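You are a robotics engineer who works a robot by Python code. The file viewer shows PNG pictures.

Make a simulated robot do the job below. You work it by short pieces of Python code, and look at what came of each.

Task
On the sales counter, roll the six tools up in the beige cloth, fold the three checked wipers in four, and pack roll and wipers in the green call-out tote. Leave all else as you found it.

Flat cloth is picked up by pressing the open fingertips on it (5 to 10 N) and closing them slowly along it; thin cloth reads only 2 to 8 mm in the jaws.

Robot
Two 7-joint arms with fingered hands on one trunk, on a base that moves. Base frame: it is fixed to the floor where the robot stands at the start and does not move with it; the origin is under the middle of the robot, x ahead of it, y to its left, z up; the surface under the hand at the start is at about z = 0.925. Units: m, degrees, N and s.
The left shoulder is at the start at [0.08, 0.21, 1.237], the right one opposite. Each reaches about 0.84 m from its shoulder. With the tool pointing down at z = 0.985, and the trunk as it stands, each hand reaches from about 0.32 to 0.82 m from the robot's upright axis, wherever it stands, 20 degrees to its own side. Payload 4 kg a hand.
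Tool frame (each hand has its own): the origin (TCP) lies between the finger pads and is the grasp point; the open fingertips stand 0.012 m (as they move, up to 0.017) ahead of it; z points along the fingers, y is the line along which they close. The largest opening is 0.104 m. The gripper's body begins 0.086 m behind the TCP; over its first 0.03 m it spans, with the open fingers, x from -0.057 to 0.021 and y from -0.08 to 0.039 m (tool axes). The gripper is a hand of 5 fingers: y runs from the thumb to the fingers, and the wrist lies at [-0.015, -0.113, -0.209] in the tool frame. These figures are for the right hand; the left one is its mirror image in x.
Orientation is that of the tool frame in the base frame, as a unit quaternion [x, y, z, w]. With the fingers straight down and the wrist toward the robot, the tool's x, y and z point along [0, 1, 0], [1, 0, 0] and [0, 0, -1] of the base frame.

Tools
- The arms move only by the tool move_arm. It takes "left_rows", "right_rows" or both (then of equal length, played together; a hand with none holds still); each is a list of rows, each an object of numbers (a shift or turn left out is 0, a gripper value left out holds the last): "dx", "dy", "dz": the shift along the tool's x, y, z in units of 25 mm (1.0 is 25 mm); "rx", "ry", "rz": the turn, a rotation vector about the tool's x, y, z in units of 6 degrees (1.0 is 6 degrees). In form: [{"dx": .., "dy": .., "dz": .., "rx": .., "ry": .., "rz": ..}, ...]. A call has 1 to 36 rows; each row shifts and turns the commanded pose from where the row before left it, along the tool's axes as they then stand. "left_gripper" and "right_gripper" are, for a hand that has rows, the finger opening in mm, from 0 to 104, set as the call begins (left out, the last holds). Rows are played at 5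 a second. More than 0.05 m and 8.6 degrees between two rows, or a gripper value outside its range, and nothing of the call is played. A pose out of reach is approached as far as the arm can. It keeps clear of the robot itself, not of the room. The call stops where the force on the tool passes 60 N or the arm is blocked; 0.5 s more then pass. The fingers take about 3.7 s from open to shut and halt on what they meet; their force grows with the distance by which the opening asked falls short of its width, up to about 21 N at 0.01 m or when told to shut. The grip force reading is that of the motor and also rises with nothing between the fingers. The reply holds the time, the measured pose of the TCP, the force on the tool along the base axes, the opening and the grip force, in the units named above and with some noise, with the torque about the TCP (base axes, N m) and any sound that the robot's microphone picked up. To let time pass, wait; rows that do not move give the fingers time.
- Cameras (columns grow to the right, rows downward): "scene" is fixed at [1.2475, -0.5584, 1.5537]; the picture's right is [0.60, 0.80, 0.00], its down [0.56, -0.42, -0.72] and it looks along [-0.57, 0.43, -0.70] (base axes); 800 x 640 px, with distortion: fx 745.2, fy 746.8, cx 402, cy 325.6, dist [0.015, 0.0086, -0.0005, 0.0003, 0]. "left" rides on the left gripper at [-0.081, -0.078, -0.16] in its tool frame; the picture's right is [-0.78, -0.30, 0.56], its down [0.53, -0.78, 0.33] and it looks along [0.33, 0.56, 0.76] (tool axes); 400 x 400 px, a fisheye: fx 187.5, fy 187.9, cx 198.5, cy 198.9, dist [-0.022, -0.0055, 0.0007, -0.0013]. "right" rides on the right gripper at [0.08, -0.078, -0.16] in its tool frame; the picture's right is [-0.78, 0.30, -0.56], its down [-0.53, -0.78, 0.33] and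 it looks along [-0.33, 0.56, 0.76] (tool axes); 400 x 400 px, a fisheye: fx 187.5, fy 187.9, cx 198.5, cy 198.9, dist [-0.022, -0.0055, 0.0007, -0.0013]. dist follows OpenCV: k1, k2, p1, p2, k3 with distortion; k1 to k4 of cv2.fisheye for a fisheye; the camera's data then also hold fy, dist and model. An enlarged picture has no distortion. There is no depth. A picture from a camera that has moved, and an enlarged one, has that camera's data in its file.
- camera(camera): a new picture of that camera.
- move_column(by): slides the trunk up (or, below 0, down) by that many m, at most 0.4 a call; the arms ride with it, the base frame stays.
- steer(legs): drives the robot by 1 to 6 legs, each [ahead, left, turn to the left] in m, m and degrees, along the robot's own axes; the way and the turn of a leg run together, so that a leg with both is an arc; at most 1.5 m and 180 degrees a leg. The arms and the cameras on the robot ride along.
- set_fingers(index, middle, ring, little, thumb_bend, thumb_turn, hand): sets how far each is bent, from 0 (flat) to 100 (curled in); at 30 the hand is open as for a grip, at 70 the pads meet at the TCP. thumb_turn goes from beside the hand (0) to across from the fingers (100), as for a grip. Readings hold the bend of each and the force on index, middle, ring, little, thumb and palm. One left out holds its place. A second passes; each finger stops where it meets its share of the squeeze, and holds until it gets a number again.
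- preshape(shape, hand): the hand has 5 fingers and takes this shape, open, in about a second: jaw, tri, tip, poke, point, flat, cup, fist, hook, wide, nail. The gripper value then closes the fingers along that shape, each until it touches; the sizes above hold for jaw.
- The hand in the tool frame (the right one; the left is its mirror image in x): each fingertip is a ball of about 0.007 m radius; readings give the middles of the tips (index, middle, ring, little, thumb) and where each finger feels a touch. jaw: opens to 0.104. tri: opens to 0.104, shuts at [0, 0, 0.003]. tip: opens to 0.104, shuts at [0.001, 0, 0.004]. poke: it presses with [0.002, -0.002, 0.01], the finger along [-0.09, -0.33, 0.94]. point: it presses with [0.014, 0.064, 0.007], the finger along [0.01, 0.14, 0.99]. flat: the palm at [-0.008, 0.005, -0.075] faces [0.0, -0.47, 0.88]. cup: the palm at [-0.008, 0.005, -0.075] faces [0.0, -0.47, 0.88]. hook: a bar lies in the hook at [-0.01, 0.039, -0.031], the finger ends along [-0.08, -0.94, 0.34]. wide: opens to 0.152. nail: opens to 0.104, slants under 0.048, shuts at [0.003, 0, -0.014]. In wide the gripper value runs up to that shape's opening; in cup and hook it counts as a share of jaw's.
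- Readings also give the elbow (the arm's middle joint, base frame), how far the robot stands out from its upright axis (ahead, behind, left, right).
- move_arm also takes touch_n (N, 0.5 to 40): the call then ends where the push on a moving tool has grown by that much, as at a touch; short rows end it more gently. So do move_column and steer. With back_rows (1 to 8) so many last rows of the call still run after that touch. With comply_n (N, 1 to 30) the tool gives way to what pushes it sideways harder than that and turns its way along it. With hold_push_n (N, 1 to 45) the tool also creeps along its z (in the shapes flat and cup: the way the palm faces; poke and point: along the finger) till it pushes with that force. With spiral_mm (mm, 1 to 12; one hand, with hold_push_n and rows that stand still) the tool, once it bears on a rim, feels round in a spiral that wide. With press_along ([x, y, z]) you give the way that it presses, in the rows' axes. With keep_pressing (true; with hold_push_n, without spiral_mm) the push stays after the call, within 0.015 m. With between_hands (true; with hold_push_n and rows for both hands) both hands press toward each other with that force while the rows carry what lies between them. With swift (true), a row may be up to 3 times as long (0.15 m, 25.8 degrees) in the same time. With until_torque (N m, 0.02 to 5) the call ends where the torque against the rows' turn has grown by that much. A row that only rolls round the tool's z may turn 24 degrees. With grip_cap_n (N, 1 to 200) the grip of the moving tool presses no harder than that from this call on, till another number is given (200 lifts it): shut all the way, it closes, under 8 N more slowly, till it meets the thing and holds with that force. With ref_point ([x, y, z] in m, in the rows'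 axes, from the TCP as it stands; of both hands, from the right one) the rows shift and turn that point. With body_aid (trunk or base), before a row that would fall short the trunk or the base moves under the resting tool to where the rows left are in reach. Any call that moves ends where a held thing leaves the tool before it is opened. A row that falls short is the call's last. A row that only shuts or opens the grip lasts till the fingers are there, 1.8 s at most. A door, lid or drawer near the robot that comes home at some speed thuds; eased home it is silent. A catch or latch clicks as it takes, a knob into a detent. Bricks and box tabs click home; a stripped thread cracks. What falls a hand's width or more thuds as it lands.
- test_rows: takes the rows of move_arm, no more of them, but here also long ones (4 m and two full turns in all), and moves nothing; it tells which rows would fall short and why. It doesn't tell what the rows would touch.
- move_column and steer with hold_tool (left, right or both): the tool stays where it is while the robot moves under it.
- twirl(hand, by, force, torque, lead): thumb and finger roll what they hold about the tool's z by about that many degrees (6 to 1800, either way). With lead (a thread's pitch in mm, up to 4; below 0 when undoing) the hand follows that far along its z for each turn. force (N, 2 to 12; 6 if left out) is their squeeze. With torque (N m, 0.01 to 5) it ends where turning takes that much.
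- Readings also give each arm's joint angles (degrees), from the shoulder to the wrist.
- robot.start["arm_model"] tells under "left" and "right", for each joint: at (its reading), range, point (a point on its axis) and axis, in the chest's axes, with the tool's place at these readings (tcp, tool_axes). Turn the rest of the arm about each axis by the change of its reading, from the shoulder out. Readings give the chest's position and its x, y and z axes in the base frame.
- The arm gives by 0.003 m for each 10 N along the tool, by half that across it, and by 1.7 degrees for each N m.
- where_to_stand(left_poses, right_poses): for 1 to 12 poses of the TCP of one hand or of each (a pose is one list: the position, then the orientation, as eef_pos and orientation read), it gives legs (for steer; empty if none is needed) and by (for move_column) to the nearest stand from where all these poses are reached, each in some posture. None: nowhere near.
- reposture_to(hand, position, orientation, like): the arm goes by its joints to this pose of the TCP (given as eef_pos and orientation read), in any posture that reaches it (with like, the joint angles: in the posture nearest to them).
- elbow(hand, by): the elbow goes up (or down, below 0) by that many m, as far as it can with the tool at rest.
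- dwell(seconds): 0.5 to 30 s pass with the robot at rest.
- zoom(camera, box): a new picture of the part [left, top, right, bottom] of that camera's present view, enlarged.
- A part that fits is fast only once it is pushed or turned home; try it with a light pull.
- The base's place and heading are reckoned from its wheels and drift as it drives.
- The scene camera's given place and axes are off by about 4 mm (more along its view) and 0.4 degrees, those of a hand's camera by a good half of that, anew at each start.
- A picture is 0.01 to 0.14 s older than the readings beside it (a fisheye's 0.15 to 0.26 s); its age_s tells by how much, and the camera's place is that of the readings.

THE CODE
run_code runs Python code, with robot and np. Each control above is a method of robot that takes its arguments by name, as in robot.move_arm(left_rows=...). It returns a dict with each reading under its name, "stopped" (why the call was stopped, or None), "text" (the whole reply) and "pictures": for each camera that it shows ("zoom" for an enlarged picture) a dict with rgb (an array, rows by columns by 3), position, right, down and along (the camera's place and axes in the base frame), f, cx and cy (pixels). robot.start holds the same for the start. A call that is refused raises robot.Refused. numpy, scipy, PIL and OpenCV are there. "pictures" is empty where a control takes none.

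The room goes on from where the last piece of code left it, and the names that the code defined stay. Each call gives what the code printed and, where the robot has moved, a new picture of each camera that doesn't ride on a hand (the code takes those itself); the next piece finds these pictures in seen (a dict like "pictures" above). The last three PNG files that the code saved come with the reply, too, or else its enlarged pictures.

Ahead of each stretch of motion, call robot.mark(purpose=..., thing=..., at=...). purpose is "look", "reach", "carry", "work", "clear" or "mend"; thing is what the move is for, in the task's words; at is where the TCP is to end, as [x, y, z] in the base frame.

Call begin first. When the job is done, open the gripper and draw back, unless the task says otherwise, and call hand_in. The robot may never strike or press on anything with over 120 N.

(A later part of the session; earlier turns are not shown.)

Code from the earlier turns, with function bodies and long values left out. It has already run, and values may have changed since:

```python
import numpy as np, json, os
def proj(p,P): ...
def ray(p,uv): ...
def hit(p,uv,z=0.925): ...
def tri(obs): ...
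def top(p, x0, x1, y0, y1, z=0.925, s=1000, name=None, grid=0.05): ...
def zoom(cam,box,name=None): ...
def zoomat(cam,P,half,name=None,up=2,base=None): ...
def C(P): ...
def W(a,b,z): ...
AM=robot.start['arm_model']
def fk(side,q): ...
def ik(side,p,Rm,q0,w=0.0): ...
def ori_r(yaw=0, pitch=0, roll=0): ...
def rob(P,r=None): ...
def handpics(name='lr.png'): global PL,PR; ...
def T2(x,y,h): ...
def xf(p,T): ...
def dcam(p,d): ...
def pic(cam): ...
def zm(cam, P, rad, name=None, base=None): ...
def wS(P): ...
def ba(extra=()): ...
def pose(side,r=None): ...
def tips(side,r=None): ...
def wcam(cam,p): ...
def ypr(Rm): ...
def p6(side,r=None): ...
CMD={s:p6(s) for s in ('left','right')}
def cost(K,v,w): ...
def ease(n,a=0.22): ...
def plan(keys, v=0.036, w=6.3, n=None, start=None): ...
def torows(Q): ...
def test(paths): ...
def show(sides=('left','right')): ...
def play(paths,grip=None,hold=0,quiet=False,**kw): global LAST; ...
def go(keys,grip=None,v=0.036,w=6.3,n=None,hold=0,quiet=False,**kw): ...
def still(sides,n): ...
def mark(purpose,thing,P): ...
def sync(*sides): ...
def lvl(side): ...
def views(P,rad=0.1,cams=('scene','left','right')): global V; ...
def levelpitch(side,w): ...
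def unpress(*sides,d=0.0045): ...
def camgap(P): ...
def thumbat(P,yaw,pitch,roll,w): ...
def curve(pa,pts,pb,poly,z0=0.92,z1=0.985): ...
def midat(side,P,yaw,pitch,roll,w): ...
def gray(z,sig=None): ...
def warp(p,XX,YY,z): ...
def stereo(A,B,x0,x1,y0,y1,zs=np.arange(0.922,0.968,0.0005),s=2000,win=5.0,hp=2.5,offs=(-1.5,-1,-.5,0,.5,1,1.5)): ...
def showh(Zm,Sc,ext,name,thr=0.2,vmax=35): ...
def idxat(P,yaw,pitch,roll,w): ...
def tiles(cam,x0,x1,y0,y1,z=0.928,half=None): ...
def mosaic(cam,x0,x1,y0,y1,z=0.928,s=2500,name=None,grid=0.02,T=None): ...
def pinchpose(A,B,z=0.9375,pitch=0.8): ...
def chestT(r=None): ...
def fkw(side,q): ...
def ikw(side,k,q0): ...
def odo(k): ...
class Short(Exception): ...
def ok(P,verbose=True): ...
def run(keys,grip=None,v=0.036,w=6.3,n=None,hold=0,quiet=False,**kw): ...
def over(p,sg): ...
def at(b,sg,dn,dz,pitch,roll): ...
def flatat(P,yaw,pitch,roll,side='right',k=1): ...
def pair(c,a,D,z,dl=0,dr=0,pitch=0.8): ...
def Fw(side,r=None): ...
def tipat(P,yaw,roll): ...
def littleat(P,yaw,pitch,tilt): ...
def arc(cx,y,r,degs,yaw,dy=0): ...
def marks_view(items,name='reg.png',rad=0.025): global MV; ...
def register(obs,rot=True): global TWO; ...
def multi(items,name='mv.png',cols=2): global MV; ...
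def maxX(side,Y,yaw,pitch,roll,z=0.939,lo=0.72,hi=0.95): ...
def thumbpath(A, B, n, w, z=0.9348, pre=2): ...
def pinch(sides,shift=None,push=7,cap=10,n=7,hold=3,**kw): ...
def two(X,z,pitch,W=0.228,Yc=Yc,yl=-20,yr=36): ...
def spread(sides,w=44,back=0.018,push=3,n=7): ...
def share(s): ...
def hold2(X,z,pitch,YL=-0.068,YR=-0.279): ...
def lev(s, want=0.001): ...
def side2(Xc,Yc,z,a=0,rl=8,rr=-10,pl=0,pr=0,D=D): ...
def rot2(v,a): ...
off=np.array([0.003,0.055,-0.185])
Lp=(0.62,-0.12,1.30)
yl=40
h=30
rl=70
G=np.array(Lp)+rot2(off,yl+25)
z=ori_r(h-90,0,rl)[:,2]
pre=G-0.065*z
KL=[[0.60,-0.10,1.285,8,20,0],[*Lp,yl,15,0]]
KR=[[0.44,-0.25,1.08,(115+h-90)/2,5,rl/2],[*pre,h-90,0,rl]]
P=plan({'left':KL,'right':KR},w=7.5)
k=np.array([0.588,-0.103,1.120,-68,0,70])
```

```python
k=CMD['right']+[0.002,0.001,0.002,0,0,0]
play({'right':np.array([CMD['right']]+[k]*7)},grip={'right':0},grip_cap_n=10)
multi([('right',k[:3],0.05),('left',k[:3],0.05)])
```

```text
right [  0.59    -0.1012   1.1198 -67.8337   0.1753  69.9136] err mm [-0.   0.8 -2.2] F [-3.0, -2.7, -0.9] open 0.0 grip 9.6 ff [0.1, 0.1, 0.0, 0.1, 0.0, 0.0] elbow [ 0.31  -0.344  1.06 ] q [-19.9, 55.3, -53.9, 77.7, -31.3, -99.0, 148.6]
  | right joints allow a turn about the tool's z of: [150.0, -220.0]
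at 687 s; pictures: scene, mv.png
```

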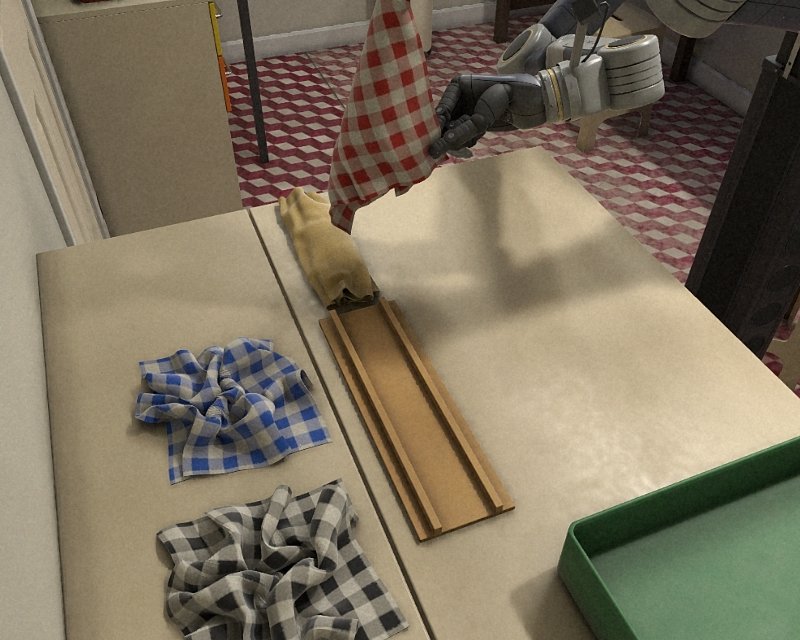

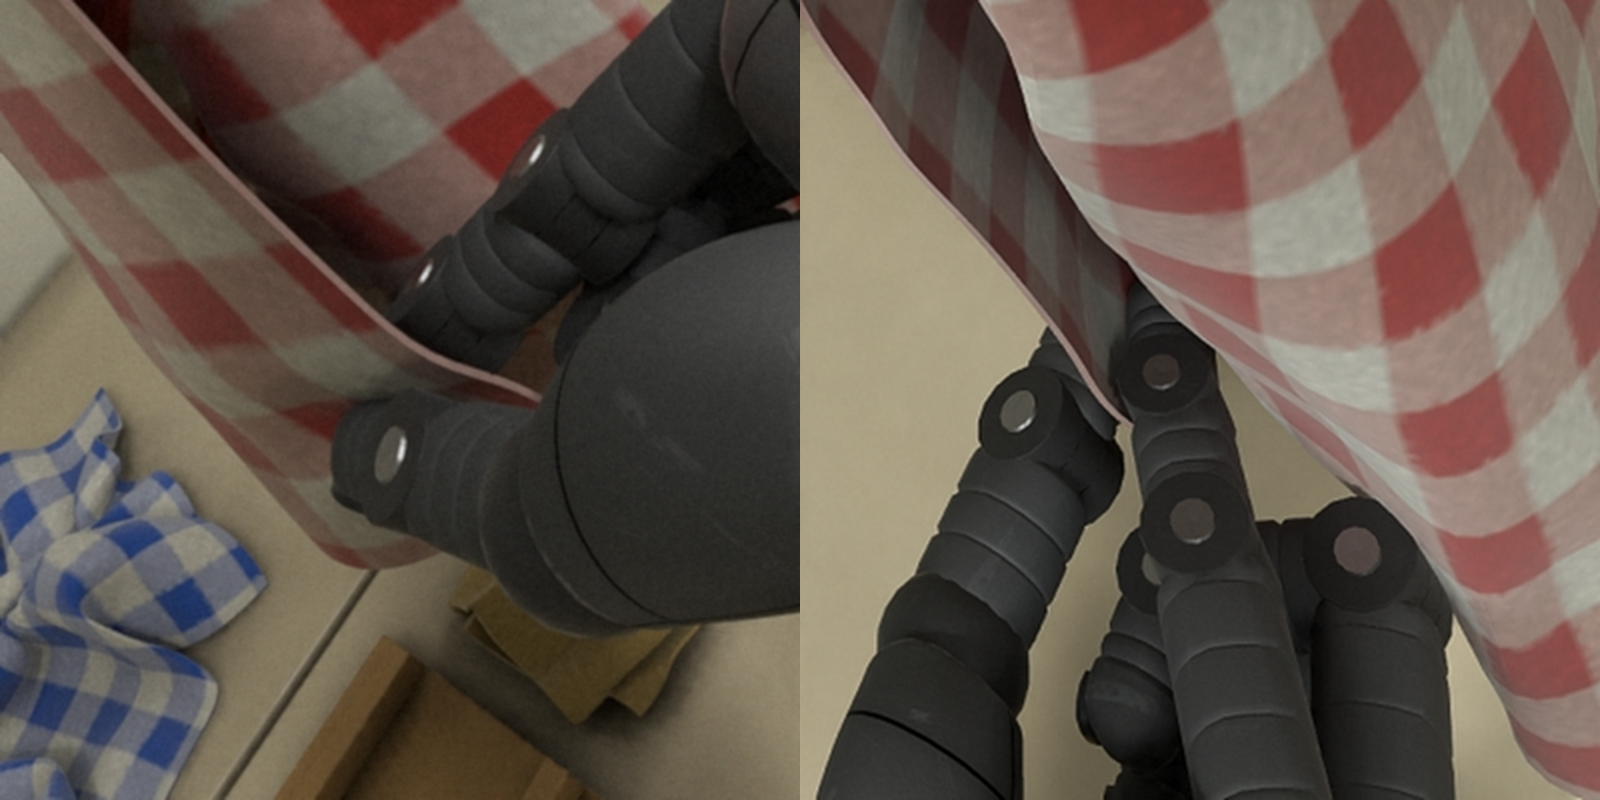

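```python
print(robot.start['arm_model']['right']['range'], robot.start['arm_model']['right']['axis'][:2])
def sols(side,k,n=40,seed=0):
    rg=np.random.default_rng(seed); R_=np.array(AM[side]['range']); out=[]
    for i in range(n):
        q0=rg.uniform(R_[:,0]*0.7,R_[:,1]*0.7); q,e=ikw(side,k,q0)
        if e<0.5:
            mg=np.min(np.minimum(q-R_[:,0],R_[:,1]-q)); out.append((mg,q,fkw(side,q)[2][3]))
    return sorted(out,key=lambda t:-t[0])
for k in ([0.55,-0.07,1.2,0,15,0],[0.57,-0.16,0.94,-90,0,0],[0.52,-0.15,1.1,60,0,-70]):
    print(k)
    for mg,q,el in sols('left',k,24)[:7]: print('  ',round(mg),np.round(q),np.round(el,2))
```

```text
[[-107.0, 107.0], [-66.0, 124.0], [-147.0, 147.0], [2.0, 147.0], [-164.0, 164.0], [-115.0, 115.0], [-172.0, 172.0]] [[0.0022, -0.0012, -1.0], [-0.8712, -0.4909, -0.0013]]
[0.55, -0.07, 1.2, 0, 15, 0]
   34 [-60.  90.  60. 104. -62. -80. -39.] [ 0.22 -0.26  1.23]
   21 [ 35.  90. -60. 104.  49. -94.  55.] [0.32 0.2  1.23]
   12 [  28.   79.  -49.  104.   38. -103.   46.] [0.33 0.16 1.17]
   12 [ -37.   67.   30.  104.  -37. -103.  -19.] [ 0.29 -0.16  1.11]
   11 [  27.   78.  -47.  104.   36. -104.   44.] [0.33 0.15 1.16]
   8 [ -30.   64.   21.  104.  -29. -107.  -13.] [ 0.3  -0.13  1.09]
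   7 [  20.   72.  -39.  104.   27. -108.   37.] [0.34 0.12 1.13]
[0.57, -0.16, 0.94, -90, 0, 0]
   41 [ 21.  83. -98.  54. -57.  61. 112.] [0.35 0.14 1.2 ]
   32 [  19.   91. -115.   54.  -36.   55.  105.] [0.36 0.12 1.25]
   28 [ 12.  59. -42.  54.  70. -87. -65.] [0.32 0.07 1.07]
   22 [  5.  55. -25.  54.  56. -93. -68.] [0.31 0.04 1.05]
   21 [-34.  83.  98.  54. 125.  94.  67.] [ 0.32 -0.17  1.21]
   21 [   4.   54.  -22.   54. -126.   94.  111.] [0.31 0.03 1.05]
   20 [  1.  54. -17.  54.  50. -95. -70.] [0.31 0.02 1.05]
[0.52, -0.15, 1.1, 60, 0, -70]
   29 [  6.  19. -50. 118. -41. -81. 122.] [0.17 0.04 0.95]
   29 [-14.  15. -26. 118. -45. -76. 116.] [0.14 0.01 0.95]
   29 [-63.  15.  29. 118. -49. -67. 108.] [ 0.1  -0.05  0.95]
   29 [-43.  13.   6. 118. 132.  70. -69.] [ 0.12 -0.02  0.94]
   29 [-55.  14.  20. 118. 131.  68. -71.] [ 0.11 -0.04  0.94]
   29 [-65.  15.  31. 118. 131.  66. -73.] [ 0.1  -0.05  0.95]
   29 [-12.  15. -28. 118. 135.  76. -63.] [0.14 0.01 0.95]
at 687 s; pictures: none, as the robot has not moved
```

```python
KL=[[0.61,-0.085,1.285,22,15,0],[0.595,-0.065,1.25,12,14,-8],[0.565,-0.085,1.20,25,8,-30]]
KR=[[0.60,-0.19,1.16,-35,5,42],[0.612,-0.243,1.235,10,8,8],[0.625,-0.215,1.315,65,0,-45]]
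P=plan({'left':KL,'right':KR},w=7.3)
print(len(P['left']),np.round(np.linalg.norm(P['left'][:,:3]-P['right'][:,:3],axis=1),3),camgap(P)); assert ok(P)
```

```text
30 [0.181 0.18  0.177 0.173 0.169 0.166 0.164 0.163 0.163 0.164 0.164 0.166 0.169 0.173 0.176 0.179 0.18  0.179 0.179 0.18  0.181 0.182 0.183 0.184 0.184 0.184
 0.184 0.184 0.184 0.184] [0.291 0.283 0.269 0.25  0.226 0.198 0.168 0.14  0.116 0.096 0.077 0.062 0.052 0.05  0.053 0.057 0.059 0.06  0.062 0.064 0.068 0.072 0.077 0.082 0.087 0.092
 0.095 0.097 0.099 0.099]
at 688 s; pictures: scene
```

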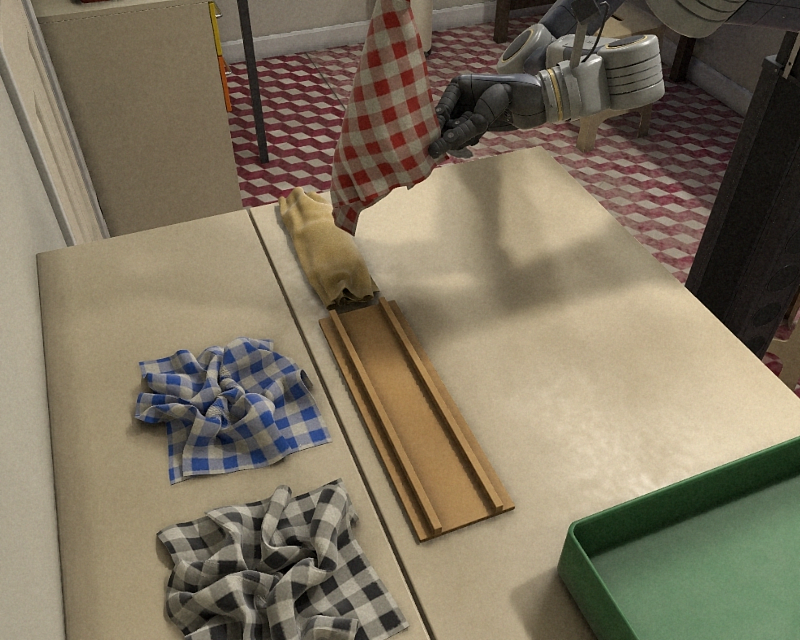

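```python
KL=[[0.61,-0.085,1.285,17,15,-3],[0.595,-0.065,1.25,6,14,-10],[0.565,-0.085,1.20,22,8,-32]]
P=plan({'left':KL,'right':KR},w=7.3); print(camgap(P).min()); assert ok(P)
mark('mend','red checked wiper',KR[-1])
play(P)
multi([('scene',(0.6,-0.15,1.14),0.19),('left',(0.6,-0.16,1.2),0.14),('right',(0.6,-0.16,1.2),0.12)])
```

```text
0.067
left [  0.5645  -0.0864   1.1995  21.7206   8.0868 -31.4311] err mm [-0.5 -1.4 -0.5] F [-1.3, -0.2, 1.5] open 0.0097 grip 9.4 ff [0.0, 0.0, 0.1, 0.0, 0.0, 0.0] elbow [0.313 0.166 1.134] q [31.2, 71.9, -45.6, 105.7, 39.1, -95.4, 73.5]
right [  0.6245  -0.2133   1.3133  64.8821  -0.3216 -44.9067] err mm [-0.5  1.7 -1.7] F [-1.1, -2.5, -0.9] open 0.0 grip 10.6 ff [0.0, 0.0, 0.1, 0.0, 0.0, 0.1] elbow [ 0.371 -0.47   1.276] q [8.5, 99.1, -49.5, 71.8, 51.5, -85.5, -27.9]
  | left joints allow a turn about the tool's z of: [220.0, -110.0]
  | right joints allow a turn about the tool's z of: [160.0, -50.0]
at 694 s; pictures: scene, mv.png
```

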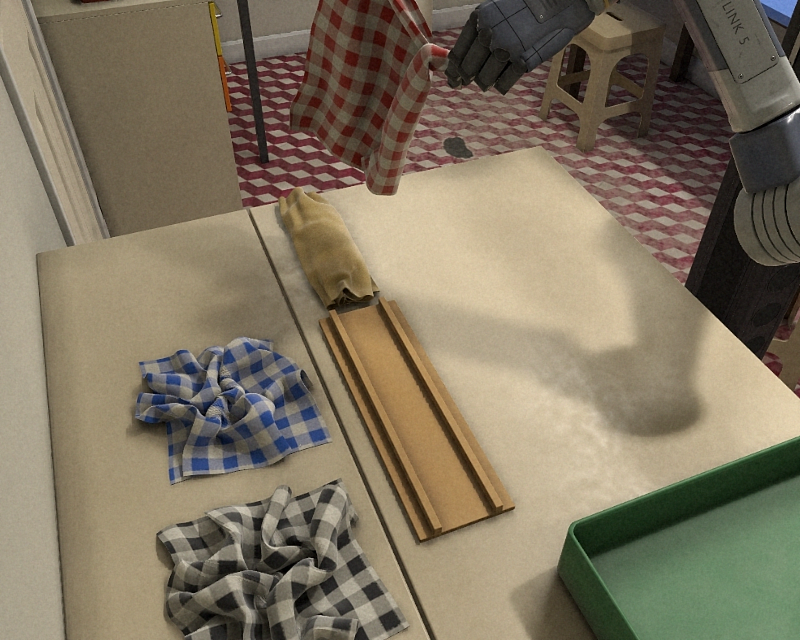

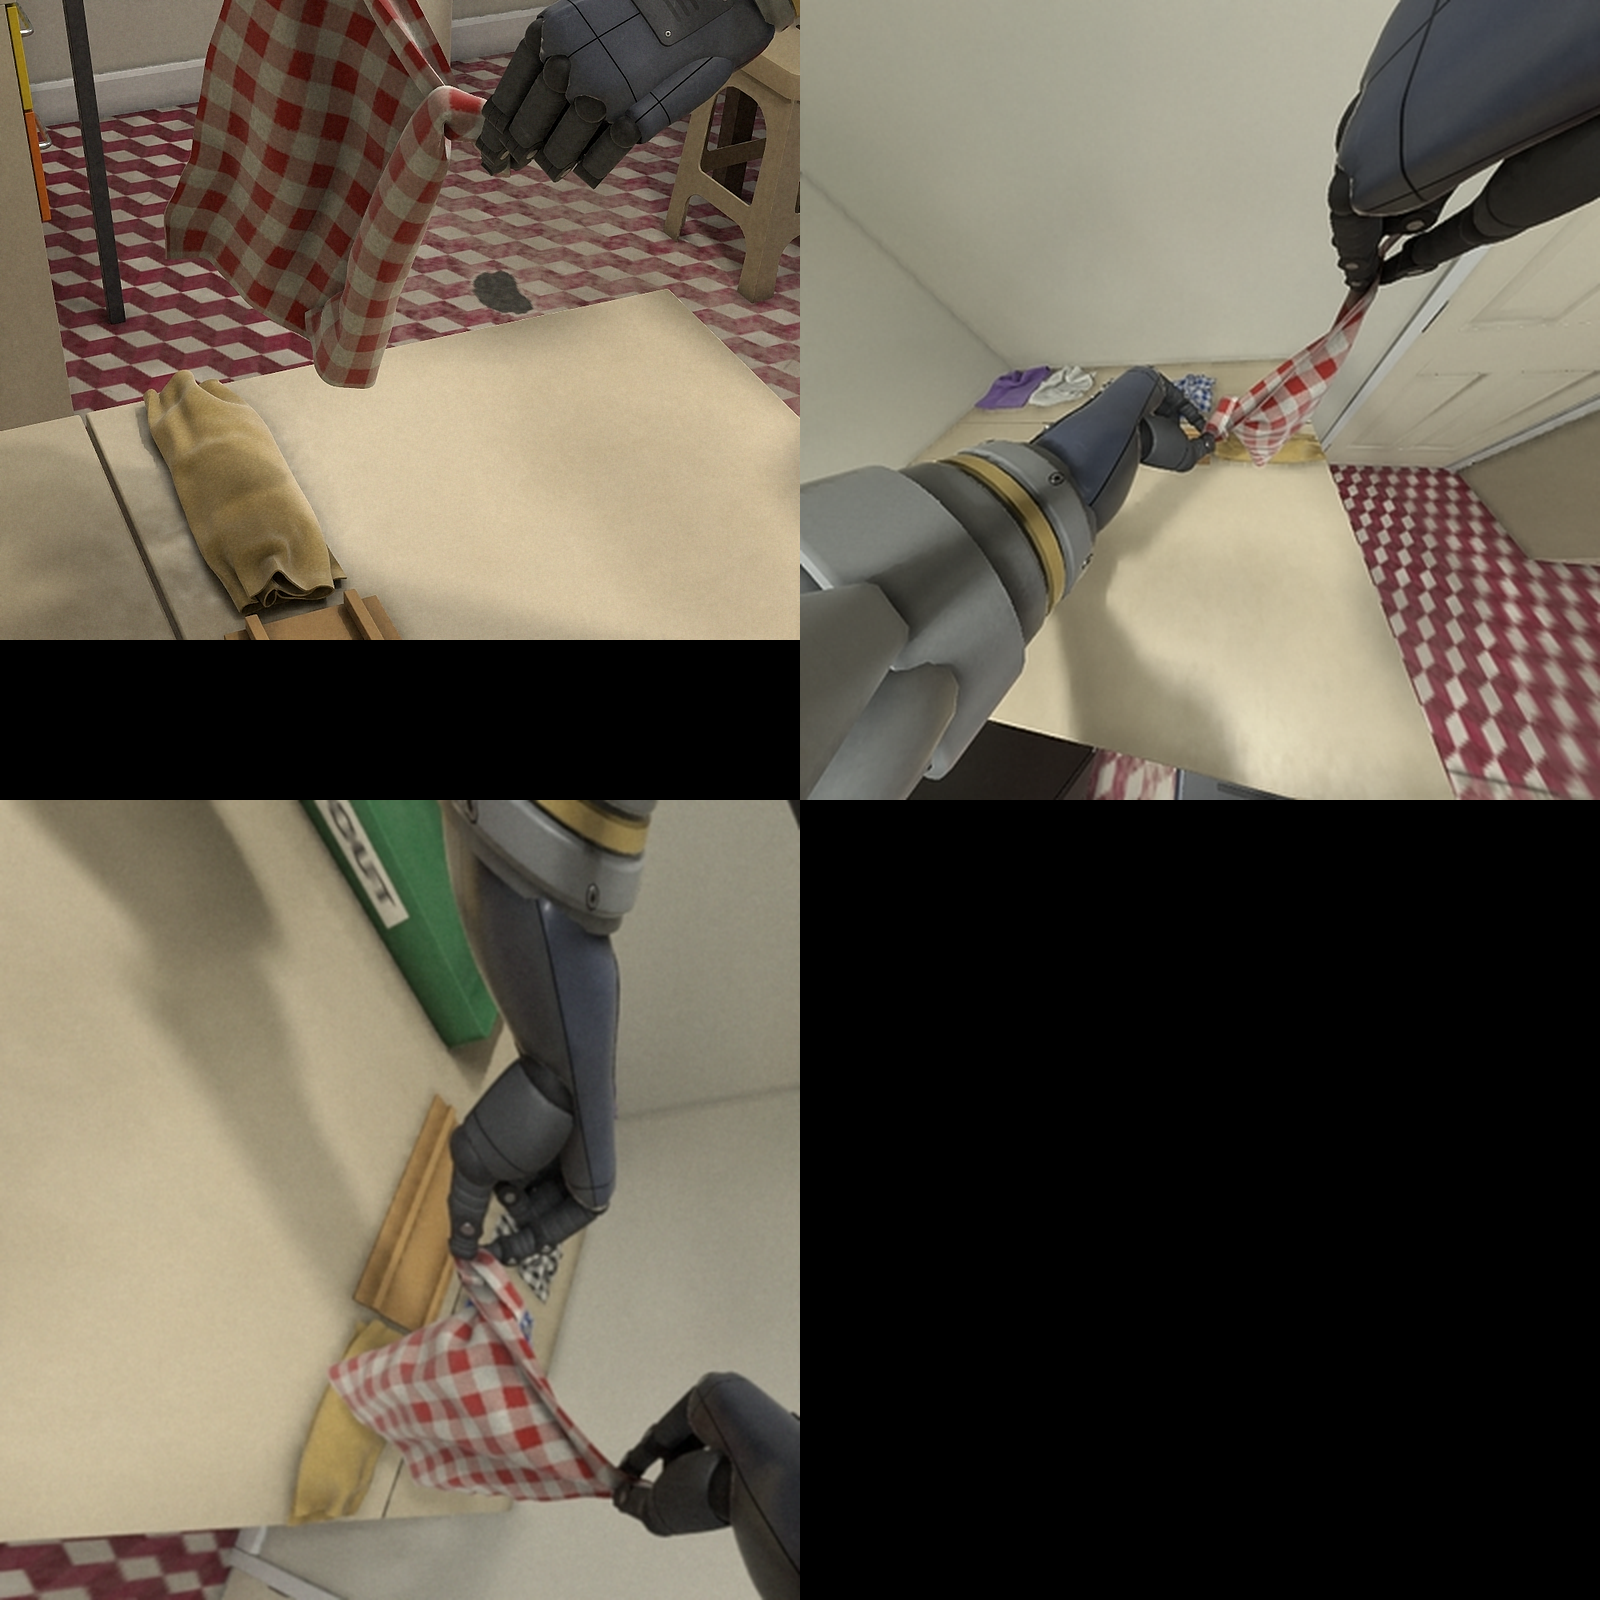

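```python
a=CMD['left'].copy(); b=CMD['right'].copy()
mark('mend','red checked wiper',[0.505,-0.145,1.125])
play({'left':np.array([a]*4)},grip={'left':36},quiet=True)
run({'left':[[0.53,-0.085,1.18,38,4,-48],[0.505,-0.145,1.125,65,0,-70]],'right':[b+[-0.003,0,0.012,0,0,0],b+[-0.005,0,0.025,0,0,0]]},grip={'left':36},w=7.3)
LAST=robot.dwell(seconds=1.0)
G=np.array([0.59,-0.19,1.09])
multi([('scene',(0.61,-0.2,1.12),0.15),('left',G,0.12),('right',G,0.12)])
```

```text
left [  0.5043  -0.146    1.1238  65.1031   0.2878 -69.4761] err mm [-0.7 -1.  -1.2] F [-1.6, 2.2, 0.5] open 0.0345 grip 0.1 ff [0.0, 0.1, 0.0, 0.0, 0.1, 0.1] elbow [0.256 0.079 1.007] q [15.9, 40.0, -72.9, 120.2, -32.9, -104.3, 136.0]
right [  0.6197  -0.214    1.3379  64.8045  -0.2377 -44.8291] err mm [-0.3  1.  -2.1] F [-1.5, -1.7, -1.4] open 0.0 grip 10.7 ff [0.0, 0.0, 0.1, 0.0, 0.1, 0.1] elbow [ 0.369 -0.465  1.294] q [7.7, 102.7, -48.8, 68.9, 53.4, -86.9, -28.7]
  | left joints allow a turn about the tool's z of: [130.0, -170.0]
  | right joints allow a turn about the tool's z of: [150.0, -40.0]
at 699 s; pictures: scene, mv.png
```

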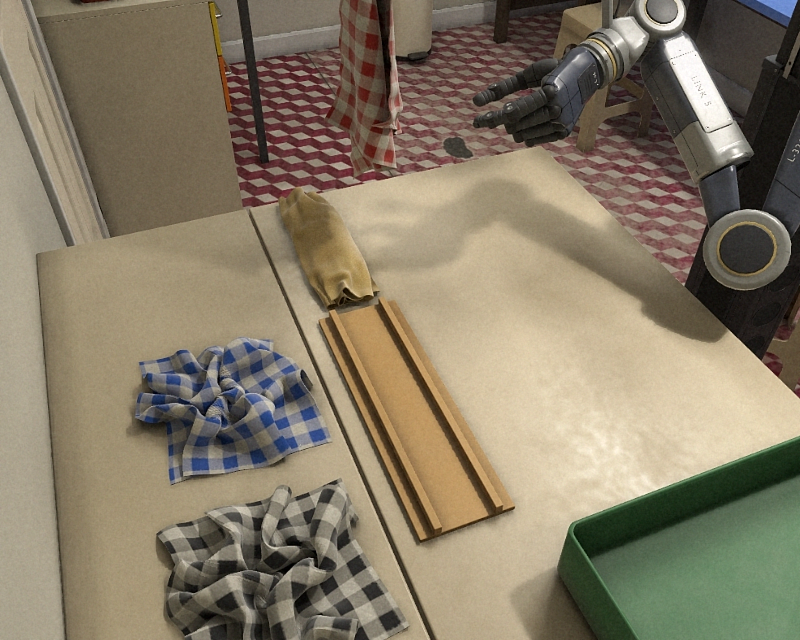

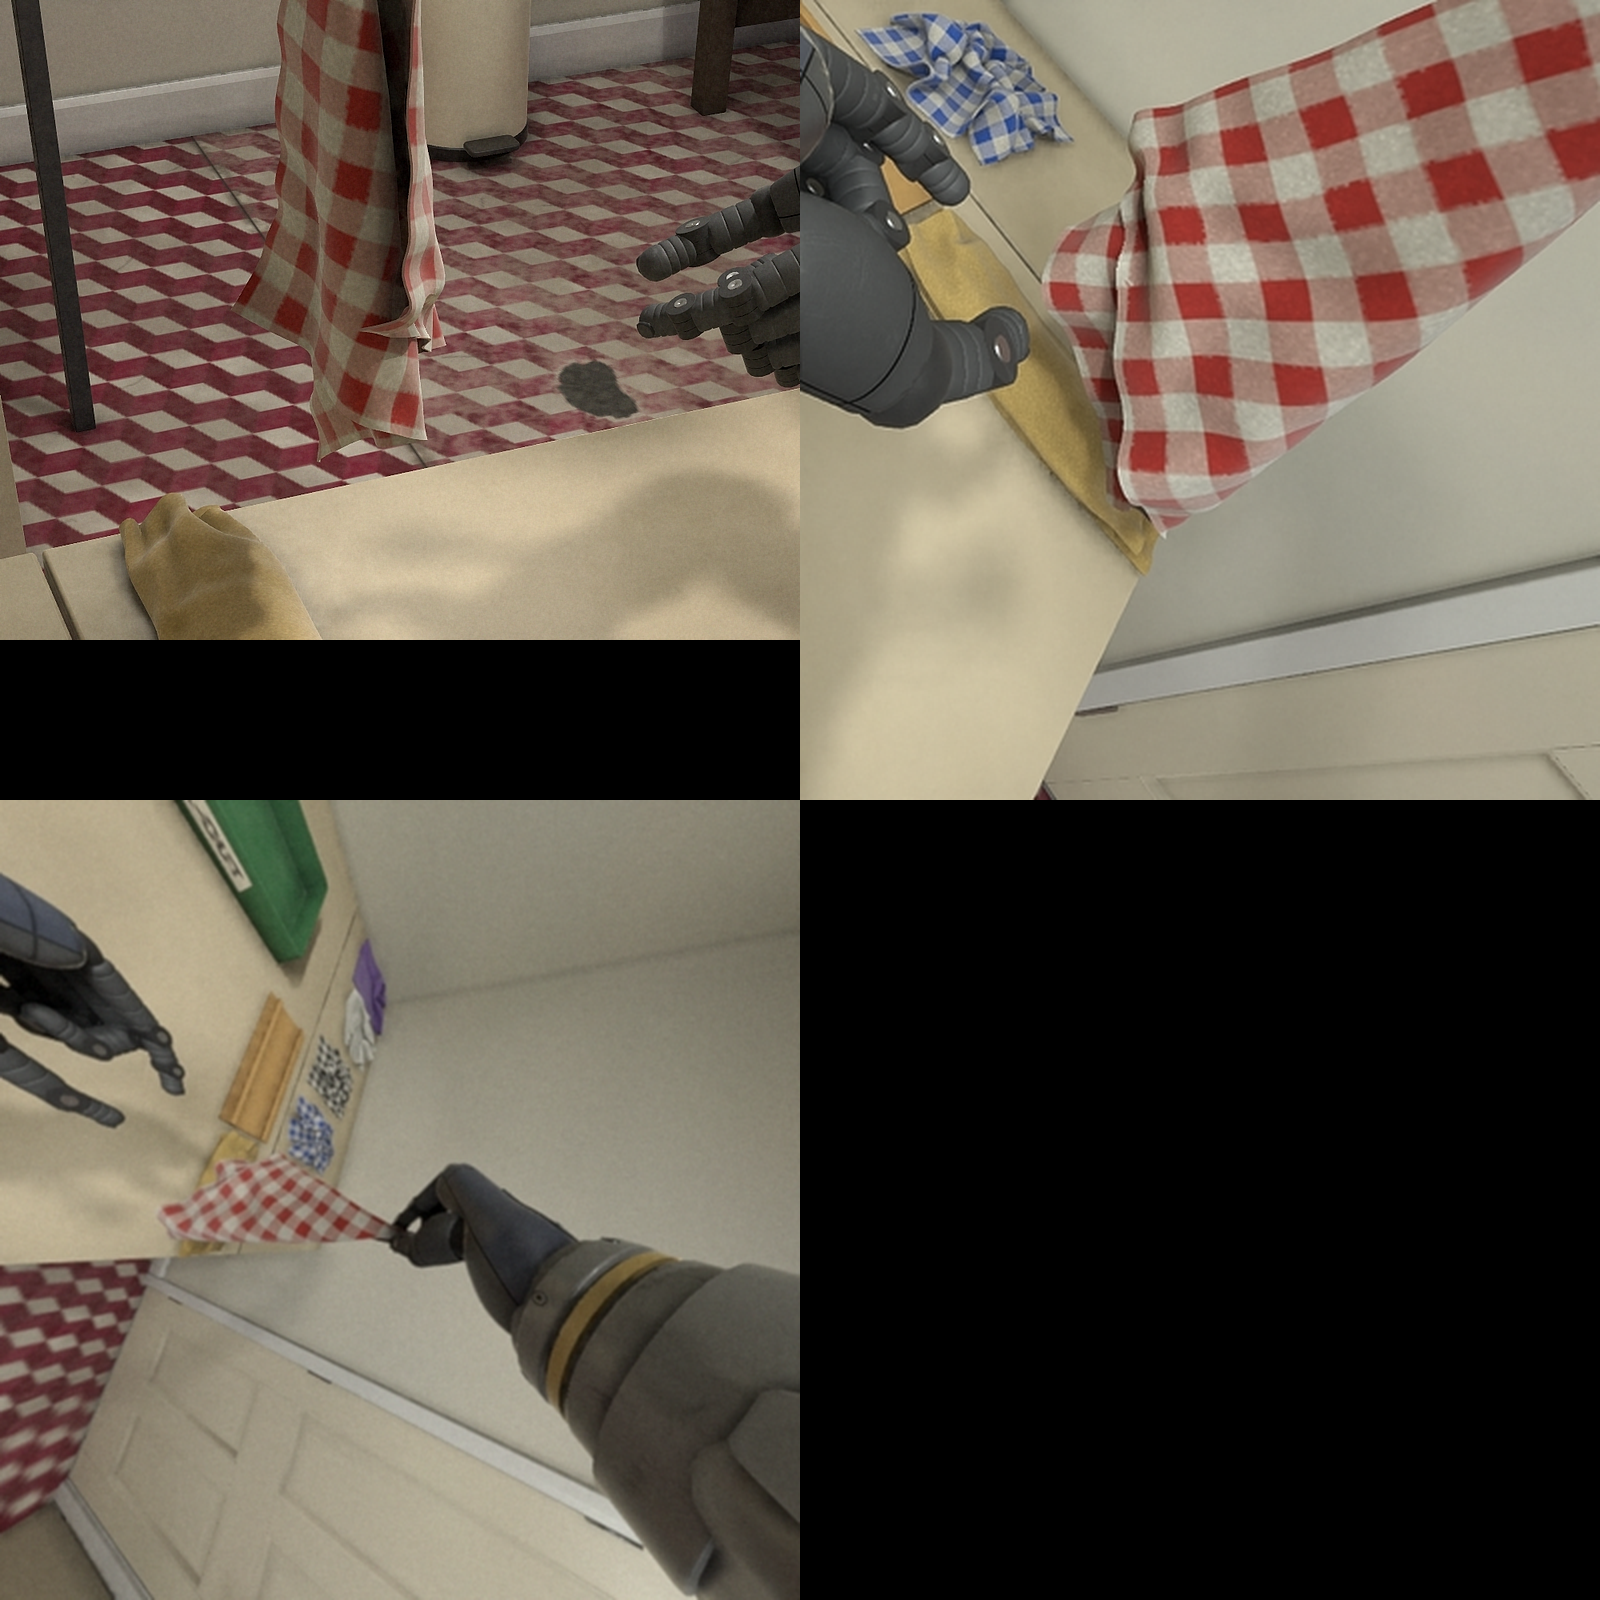

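```python
X,e=tri([(MV[0],(410,318)),(MV[1],(338,112))]); print(X,e)
multi([('scene',X+[0.01,0,0],0.045),('left',X+[0,-0.02,-0.01],0.06),('right',X,0.06)])
```

```text
[ 0.6294 -0.1358  1.1392] [0.0009375709883695291, 0.0009375709883693671]
at 703 s; pictures: mv.png
```

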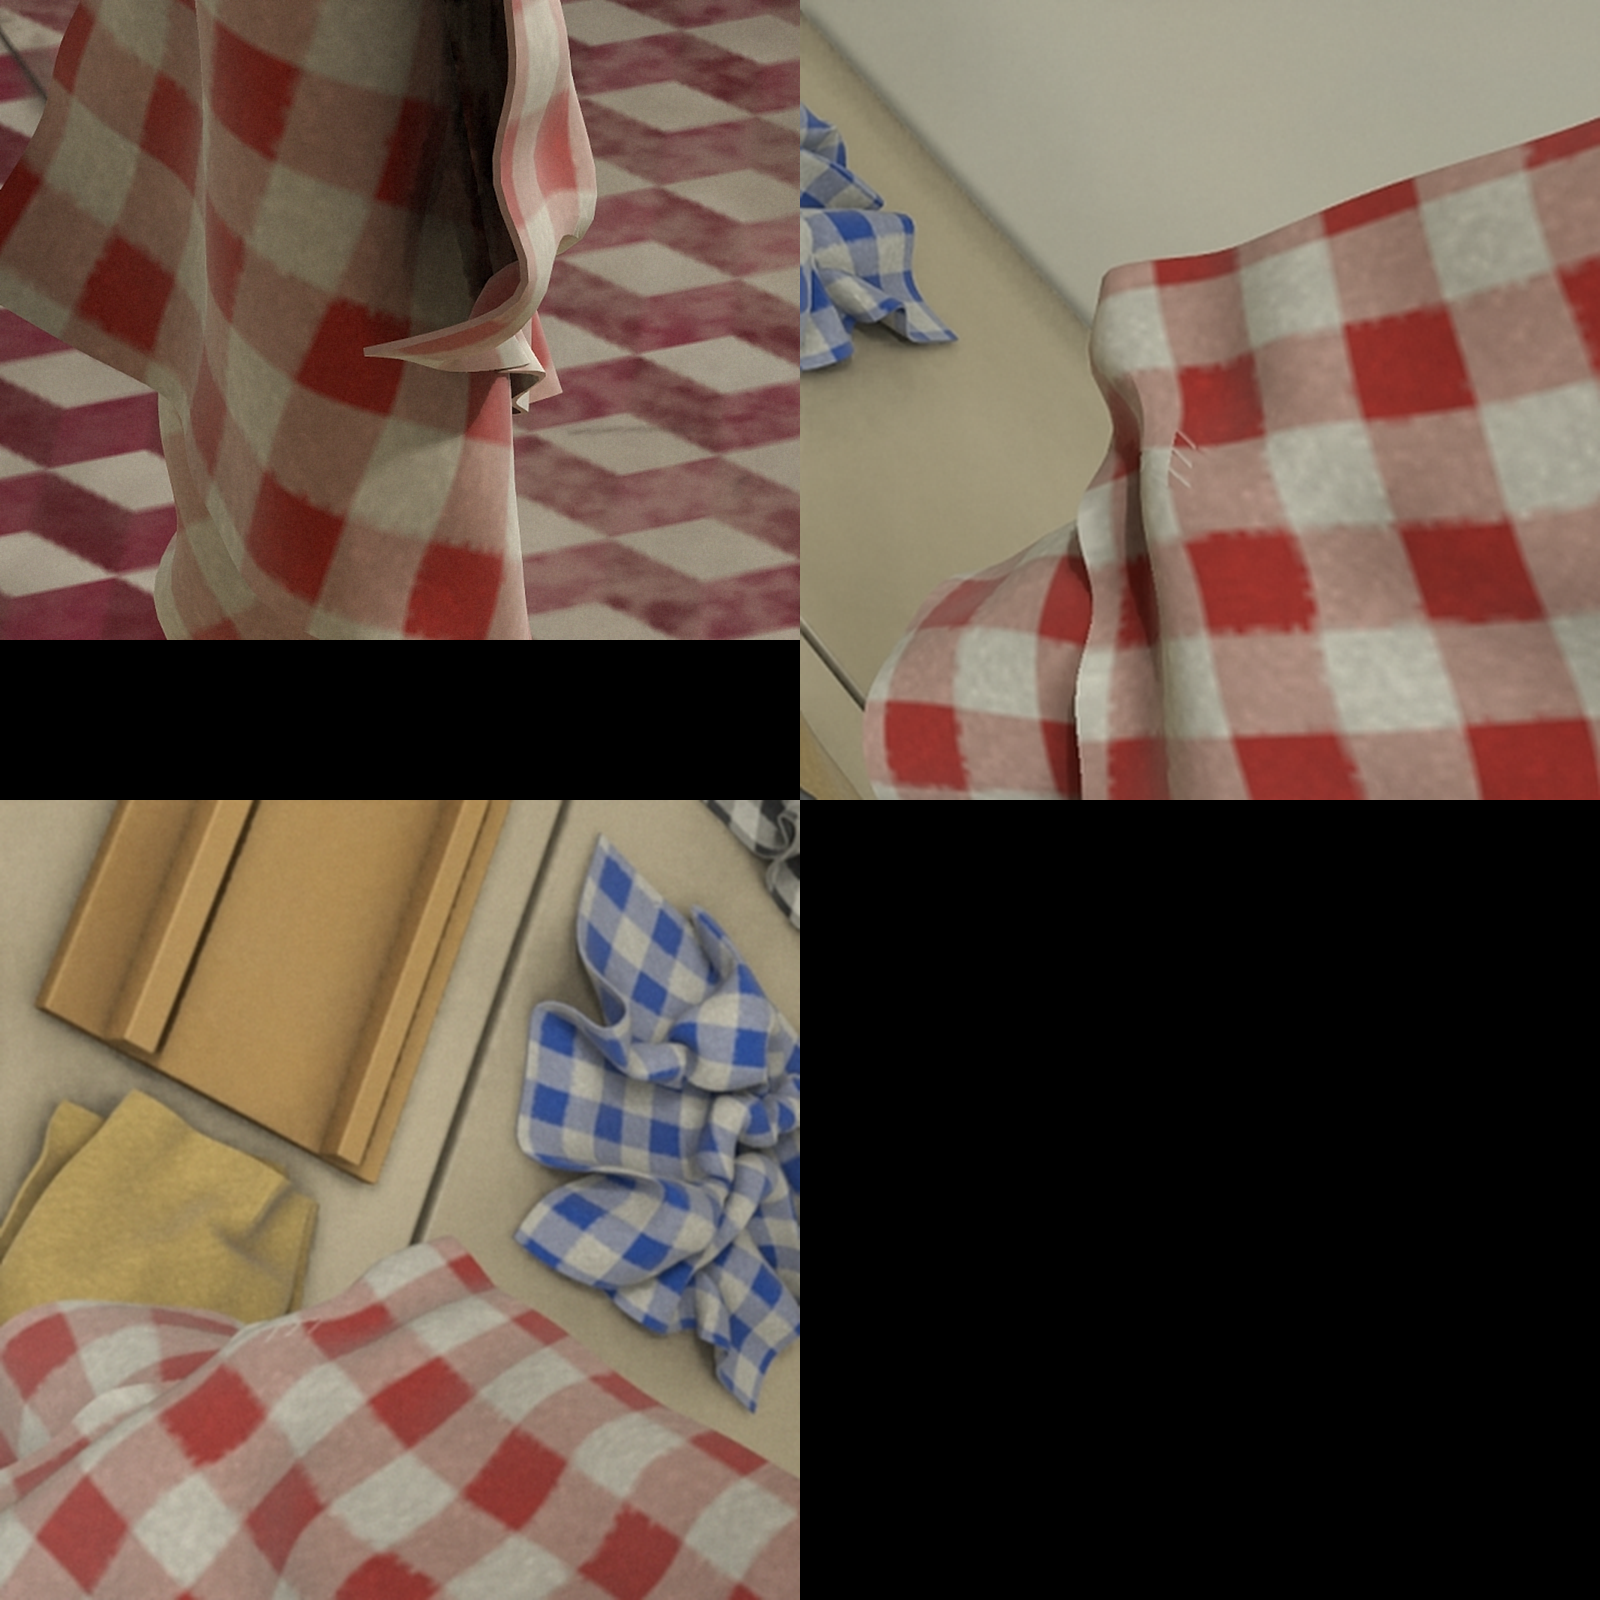

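```python
pre=np.array([0.625,-0.103,1.177,2,0,-70])
mark('mend','red checked wiper',pre)
run({'left':[[0.565,-0.088,1.16,28,0,-70],pre]},grip={'left':28},w=7.3)
G=np.array([0.628,-0.145,1.15])
multi([('scene',G,0.06),('left',G,0.06),('right',G,0.06)])
```

```text
left [  0.6253  -0.104    1.1756   2.1648  -0.1397 -69.5085] err mm [ 0.3 -1.  -1.4] F [-0.9, 3.6, -2.6] open 0.0264 grip 0.0 ff [0.0, 0.1, 0.0, 0.0, 0.1, 0.0] elbow [0.256 0.218 1.116] q [46.2, 67.2, -61.6, 81.3, 96.1, -45.7, 43.5]
  | left joints allow a turn about the tool's z of: [100.0, -120.0]
at 706 s; pictures: scene, mv.png
```

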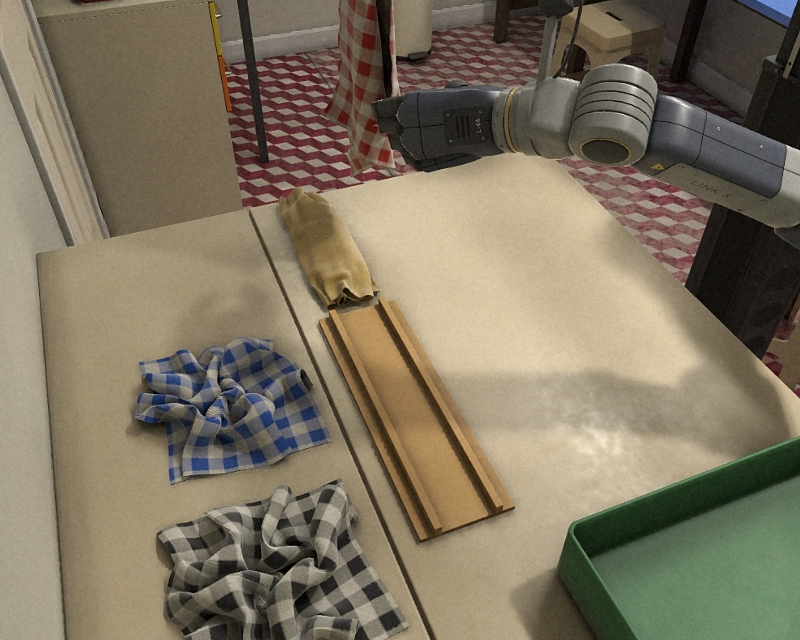

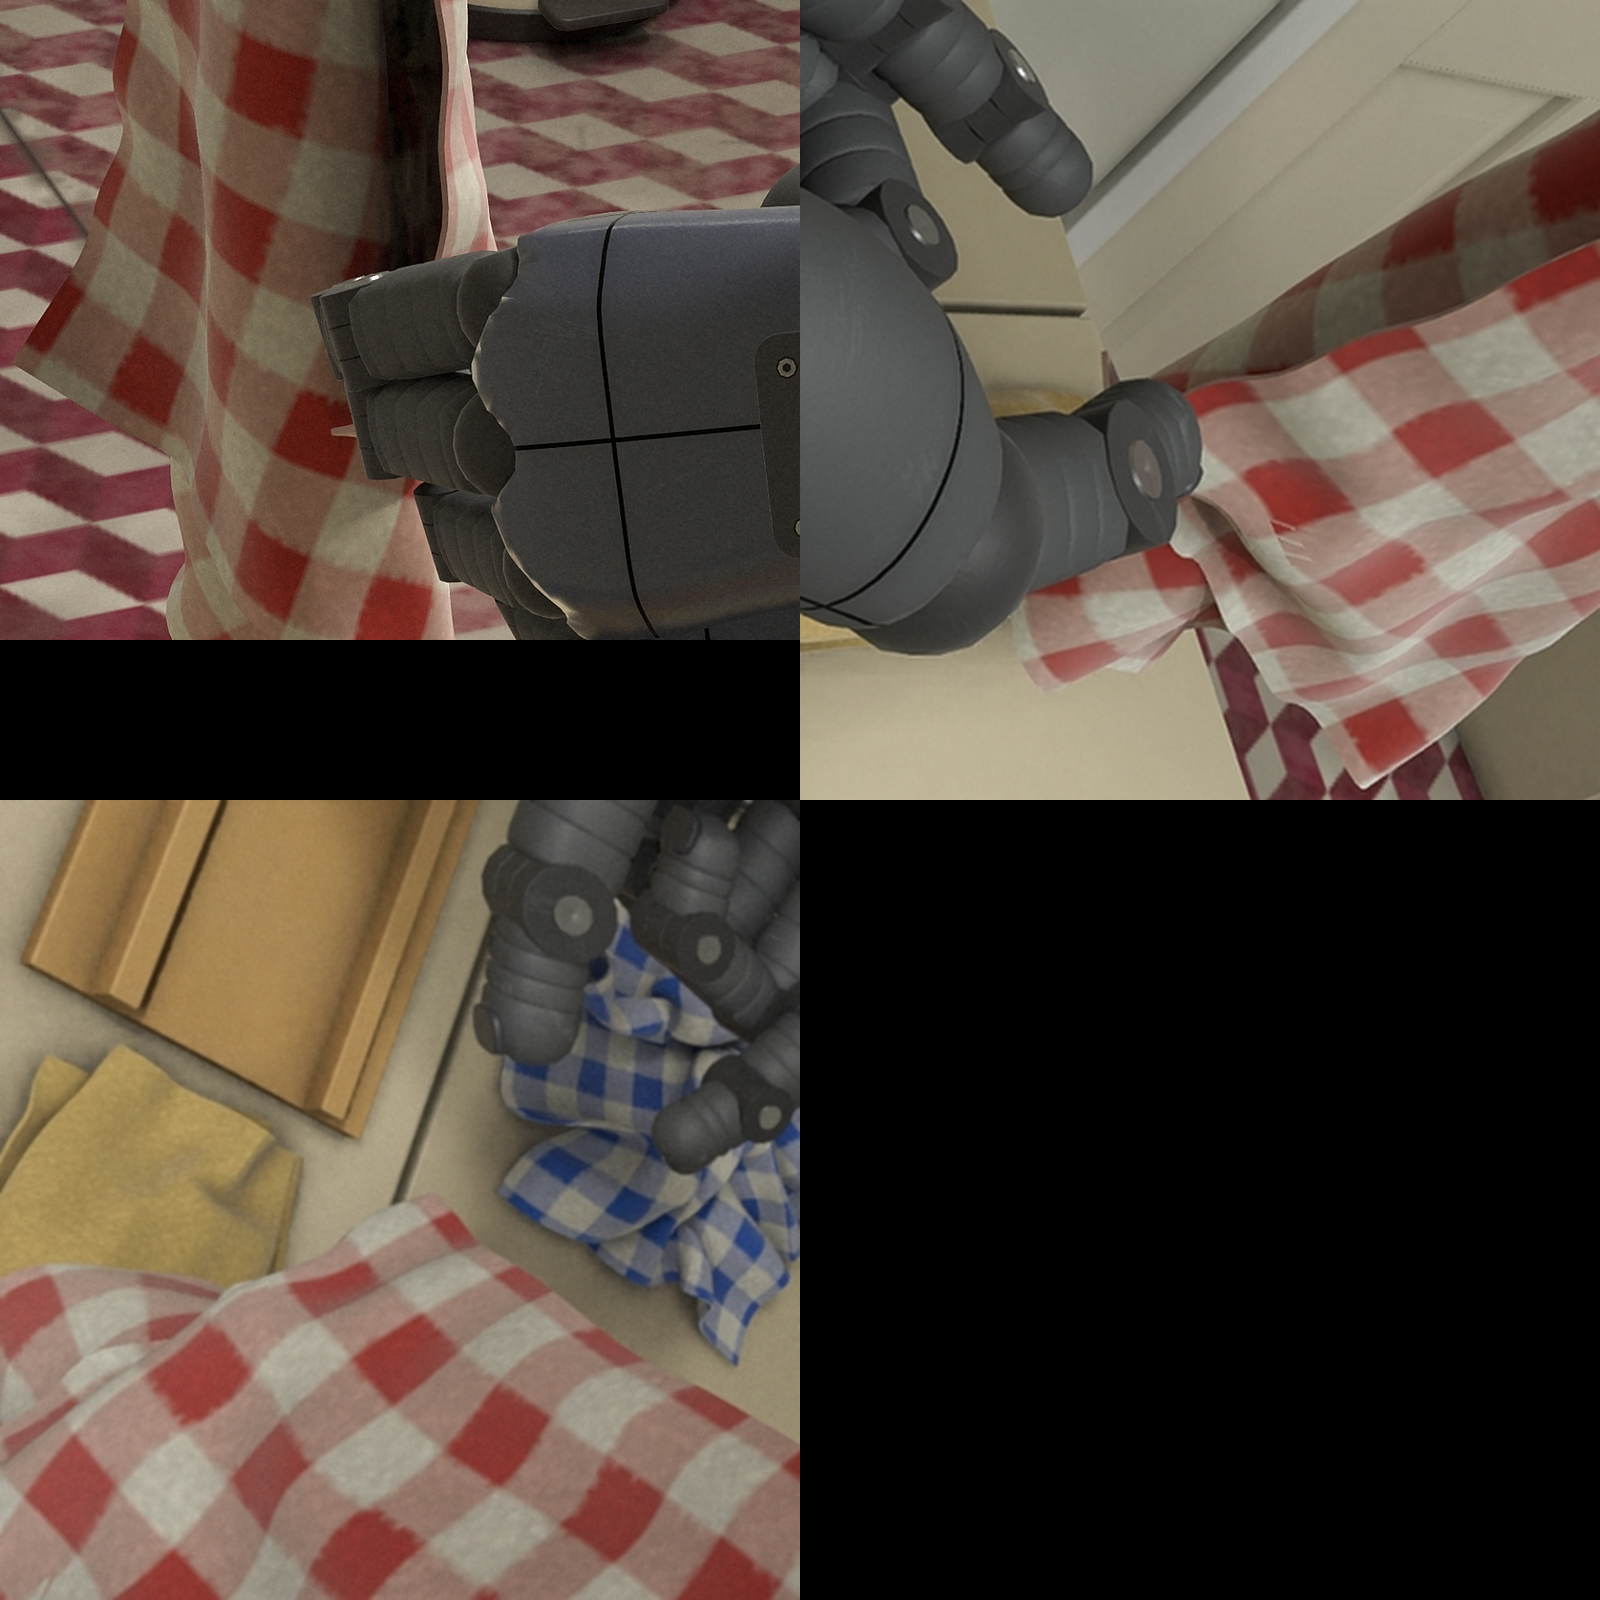

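```python
for a,b in (((500,490),(330,485)),((658,437),(408,555)),((420,394),(452,428))):
    print(tri([(MV[1],a),(MV[2],b)]))
print(tips('left')[[0,4]])
```

```text
(array([ 0.6041, -0.1629,  1.1481]), [0.00099193243526222, 0.0009919324352623564])
(array([ 0.6019, -0.1741,  1.174 ]), [6.128872913048415e-05, 6.128872913065241e-05])
(array([ 0.6172, -0.1444,  1.1557]), [0.0011465269890955493, 0.0011465269890957703])
[[ 0.6468 -0.1071  1.174 ]
 [ 0.6035 -0.1078  1.1755]]
at 706 s; pictures: none, as the robot has not moved
```

```python
k1=np.array([0.6115,-0.152,1.158,-12,0,-70]); k2=np.array([0.613,-0.1435,1.131,-12,0,-70])
mark('mend','red checked wiper',k2)
run({'left':[[0.617,-0.125,1.168,-7,0,-70],k1]},v=0.012,quiet=True)
multi([('left',k1[:3],0.05),('right',k1[:3],0.05)],'a.png')
run({'left':[k2]},grip={'left':13},n=6)
multi([('left',k2[:3],0.05),('right',k2[:3],0.05),('scene',k2[:3],0.06)])
```

```text
left [  0.6131  -0.1442   1.1295 -11.758   -0.3901 -69.566 ] err mm [ 0.1 -0.7 -1.5] F [-0.7, 0.6, 1.2] open 0.0112 grip 0.1 ff [0.0, 0.0, 0.1, 0.1, 0.0, 0.1] elbow [0.276 0.185 1.096] q [38.2, 63.2, -59.3, 70.5, 107.9, -53.8, 22.6]
  | left joints allow a turn about the tool's z of: [80.0, -110.0]
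at 710 s; pictures: scene, a.png, mv.png
```

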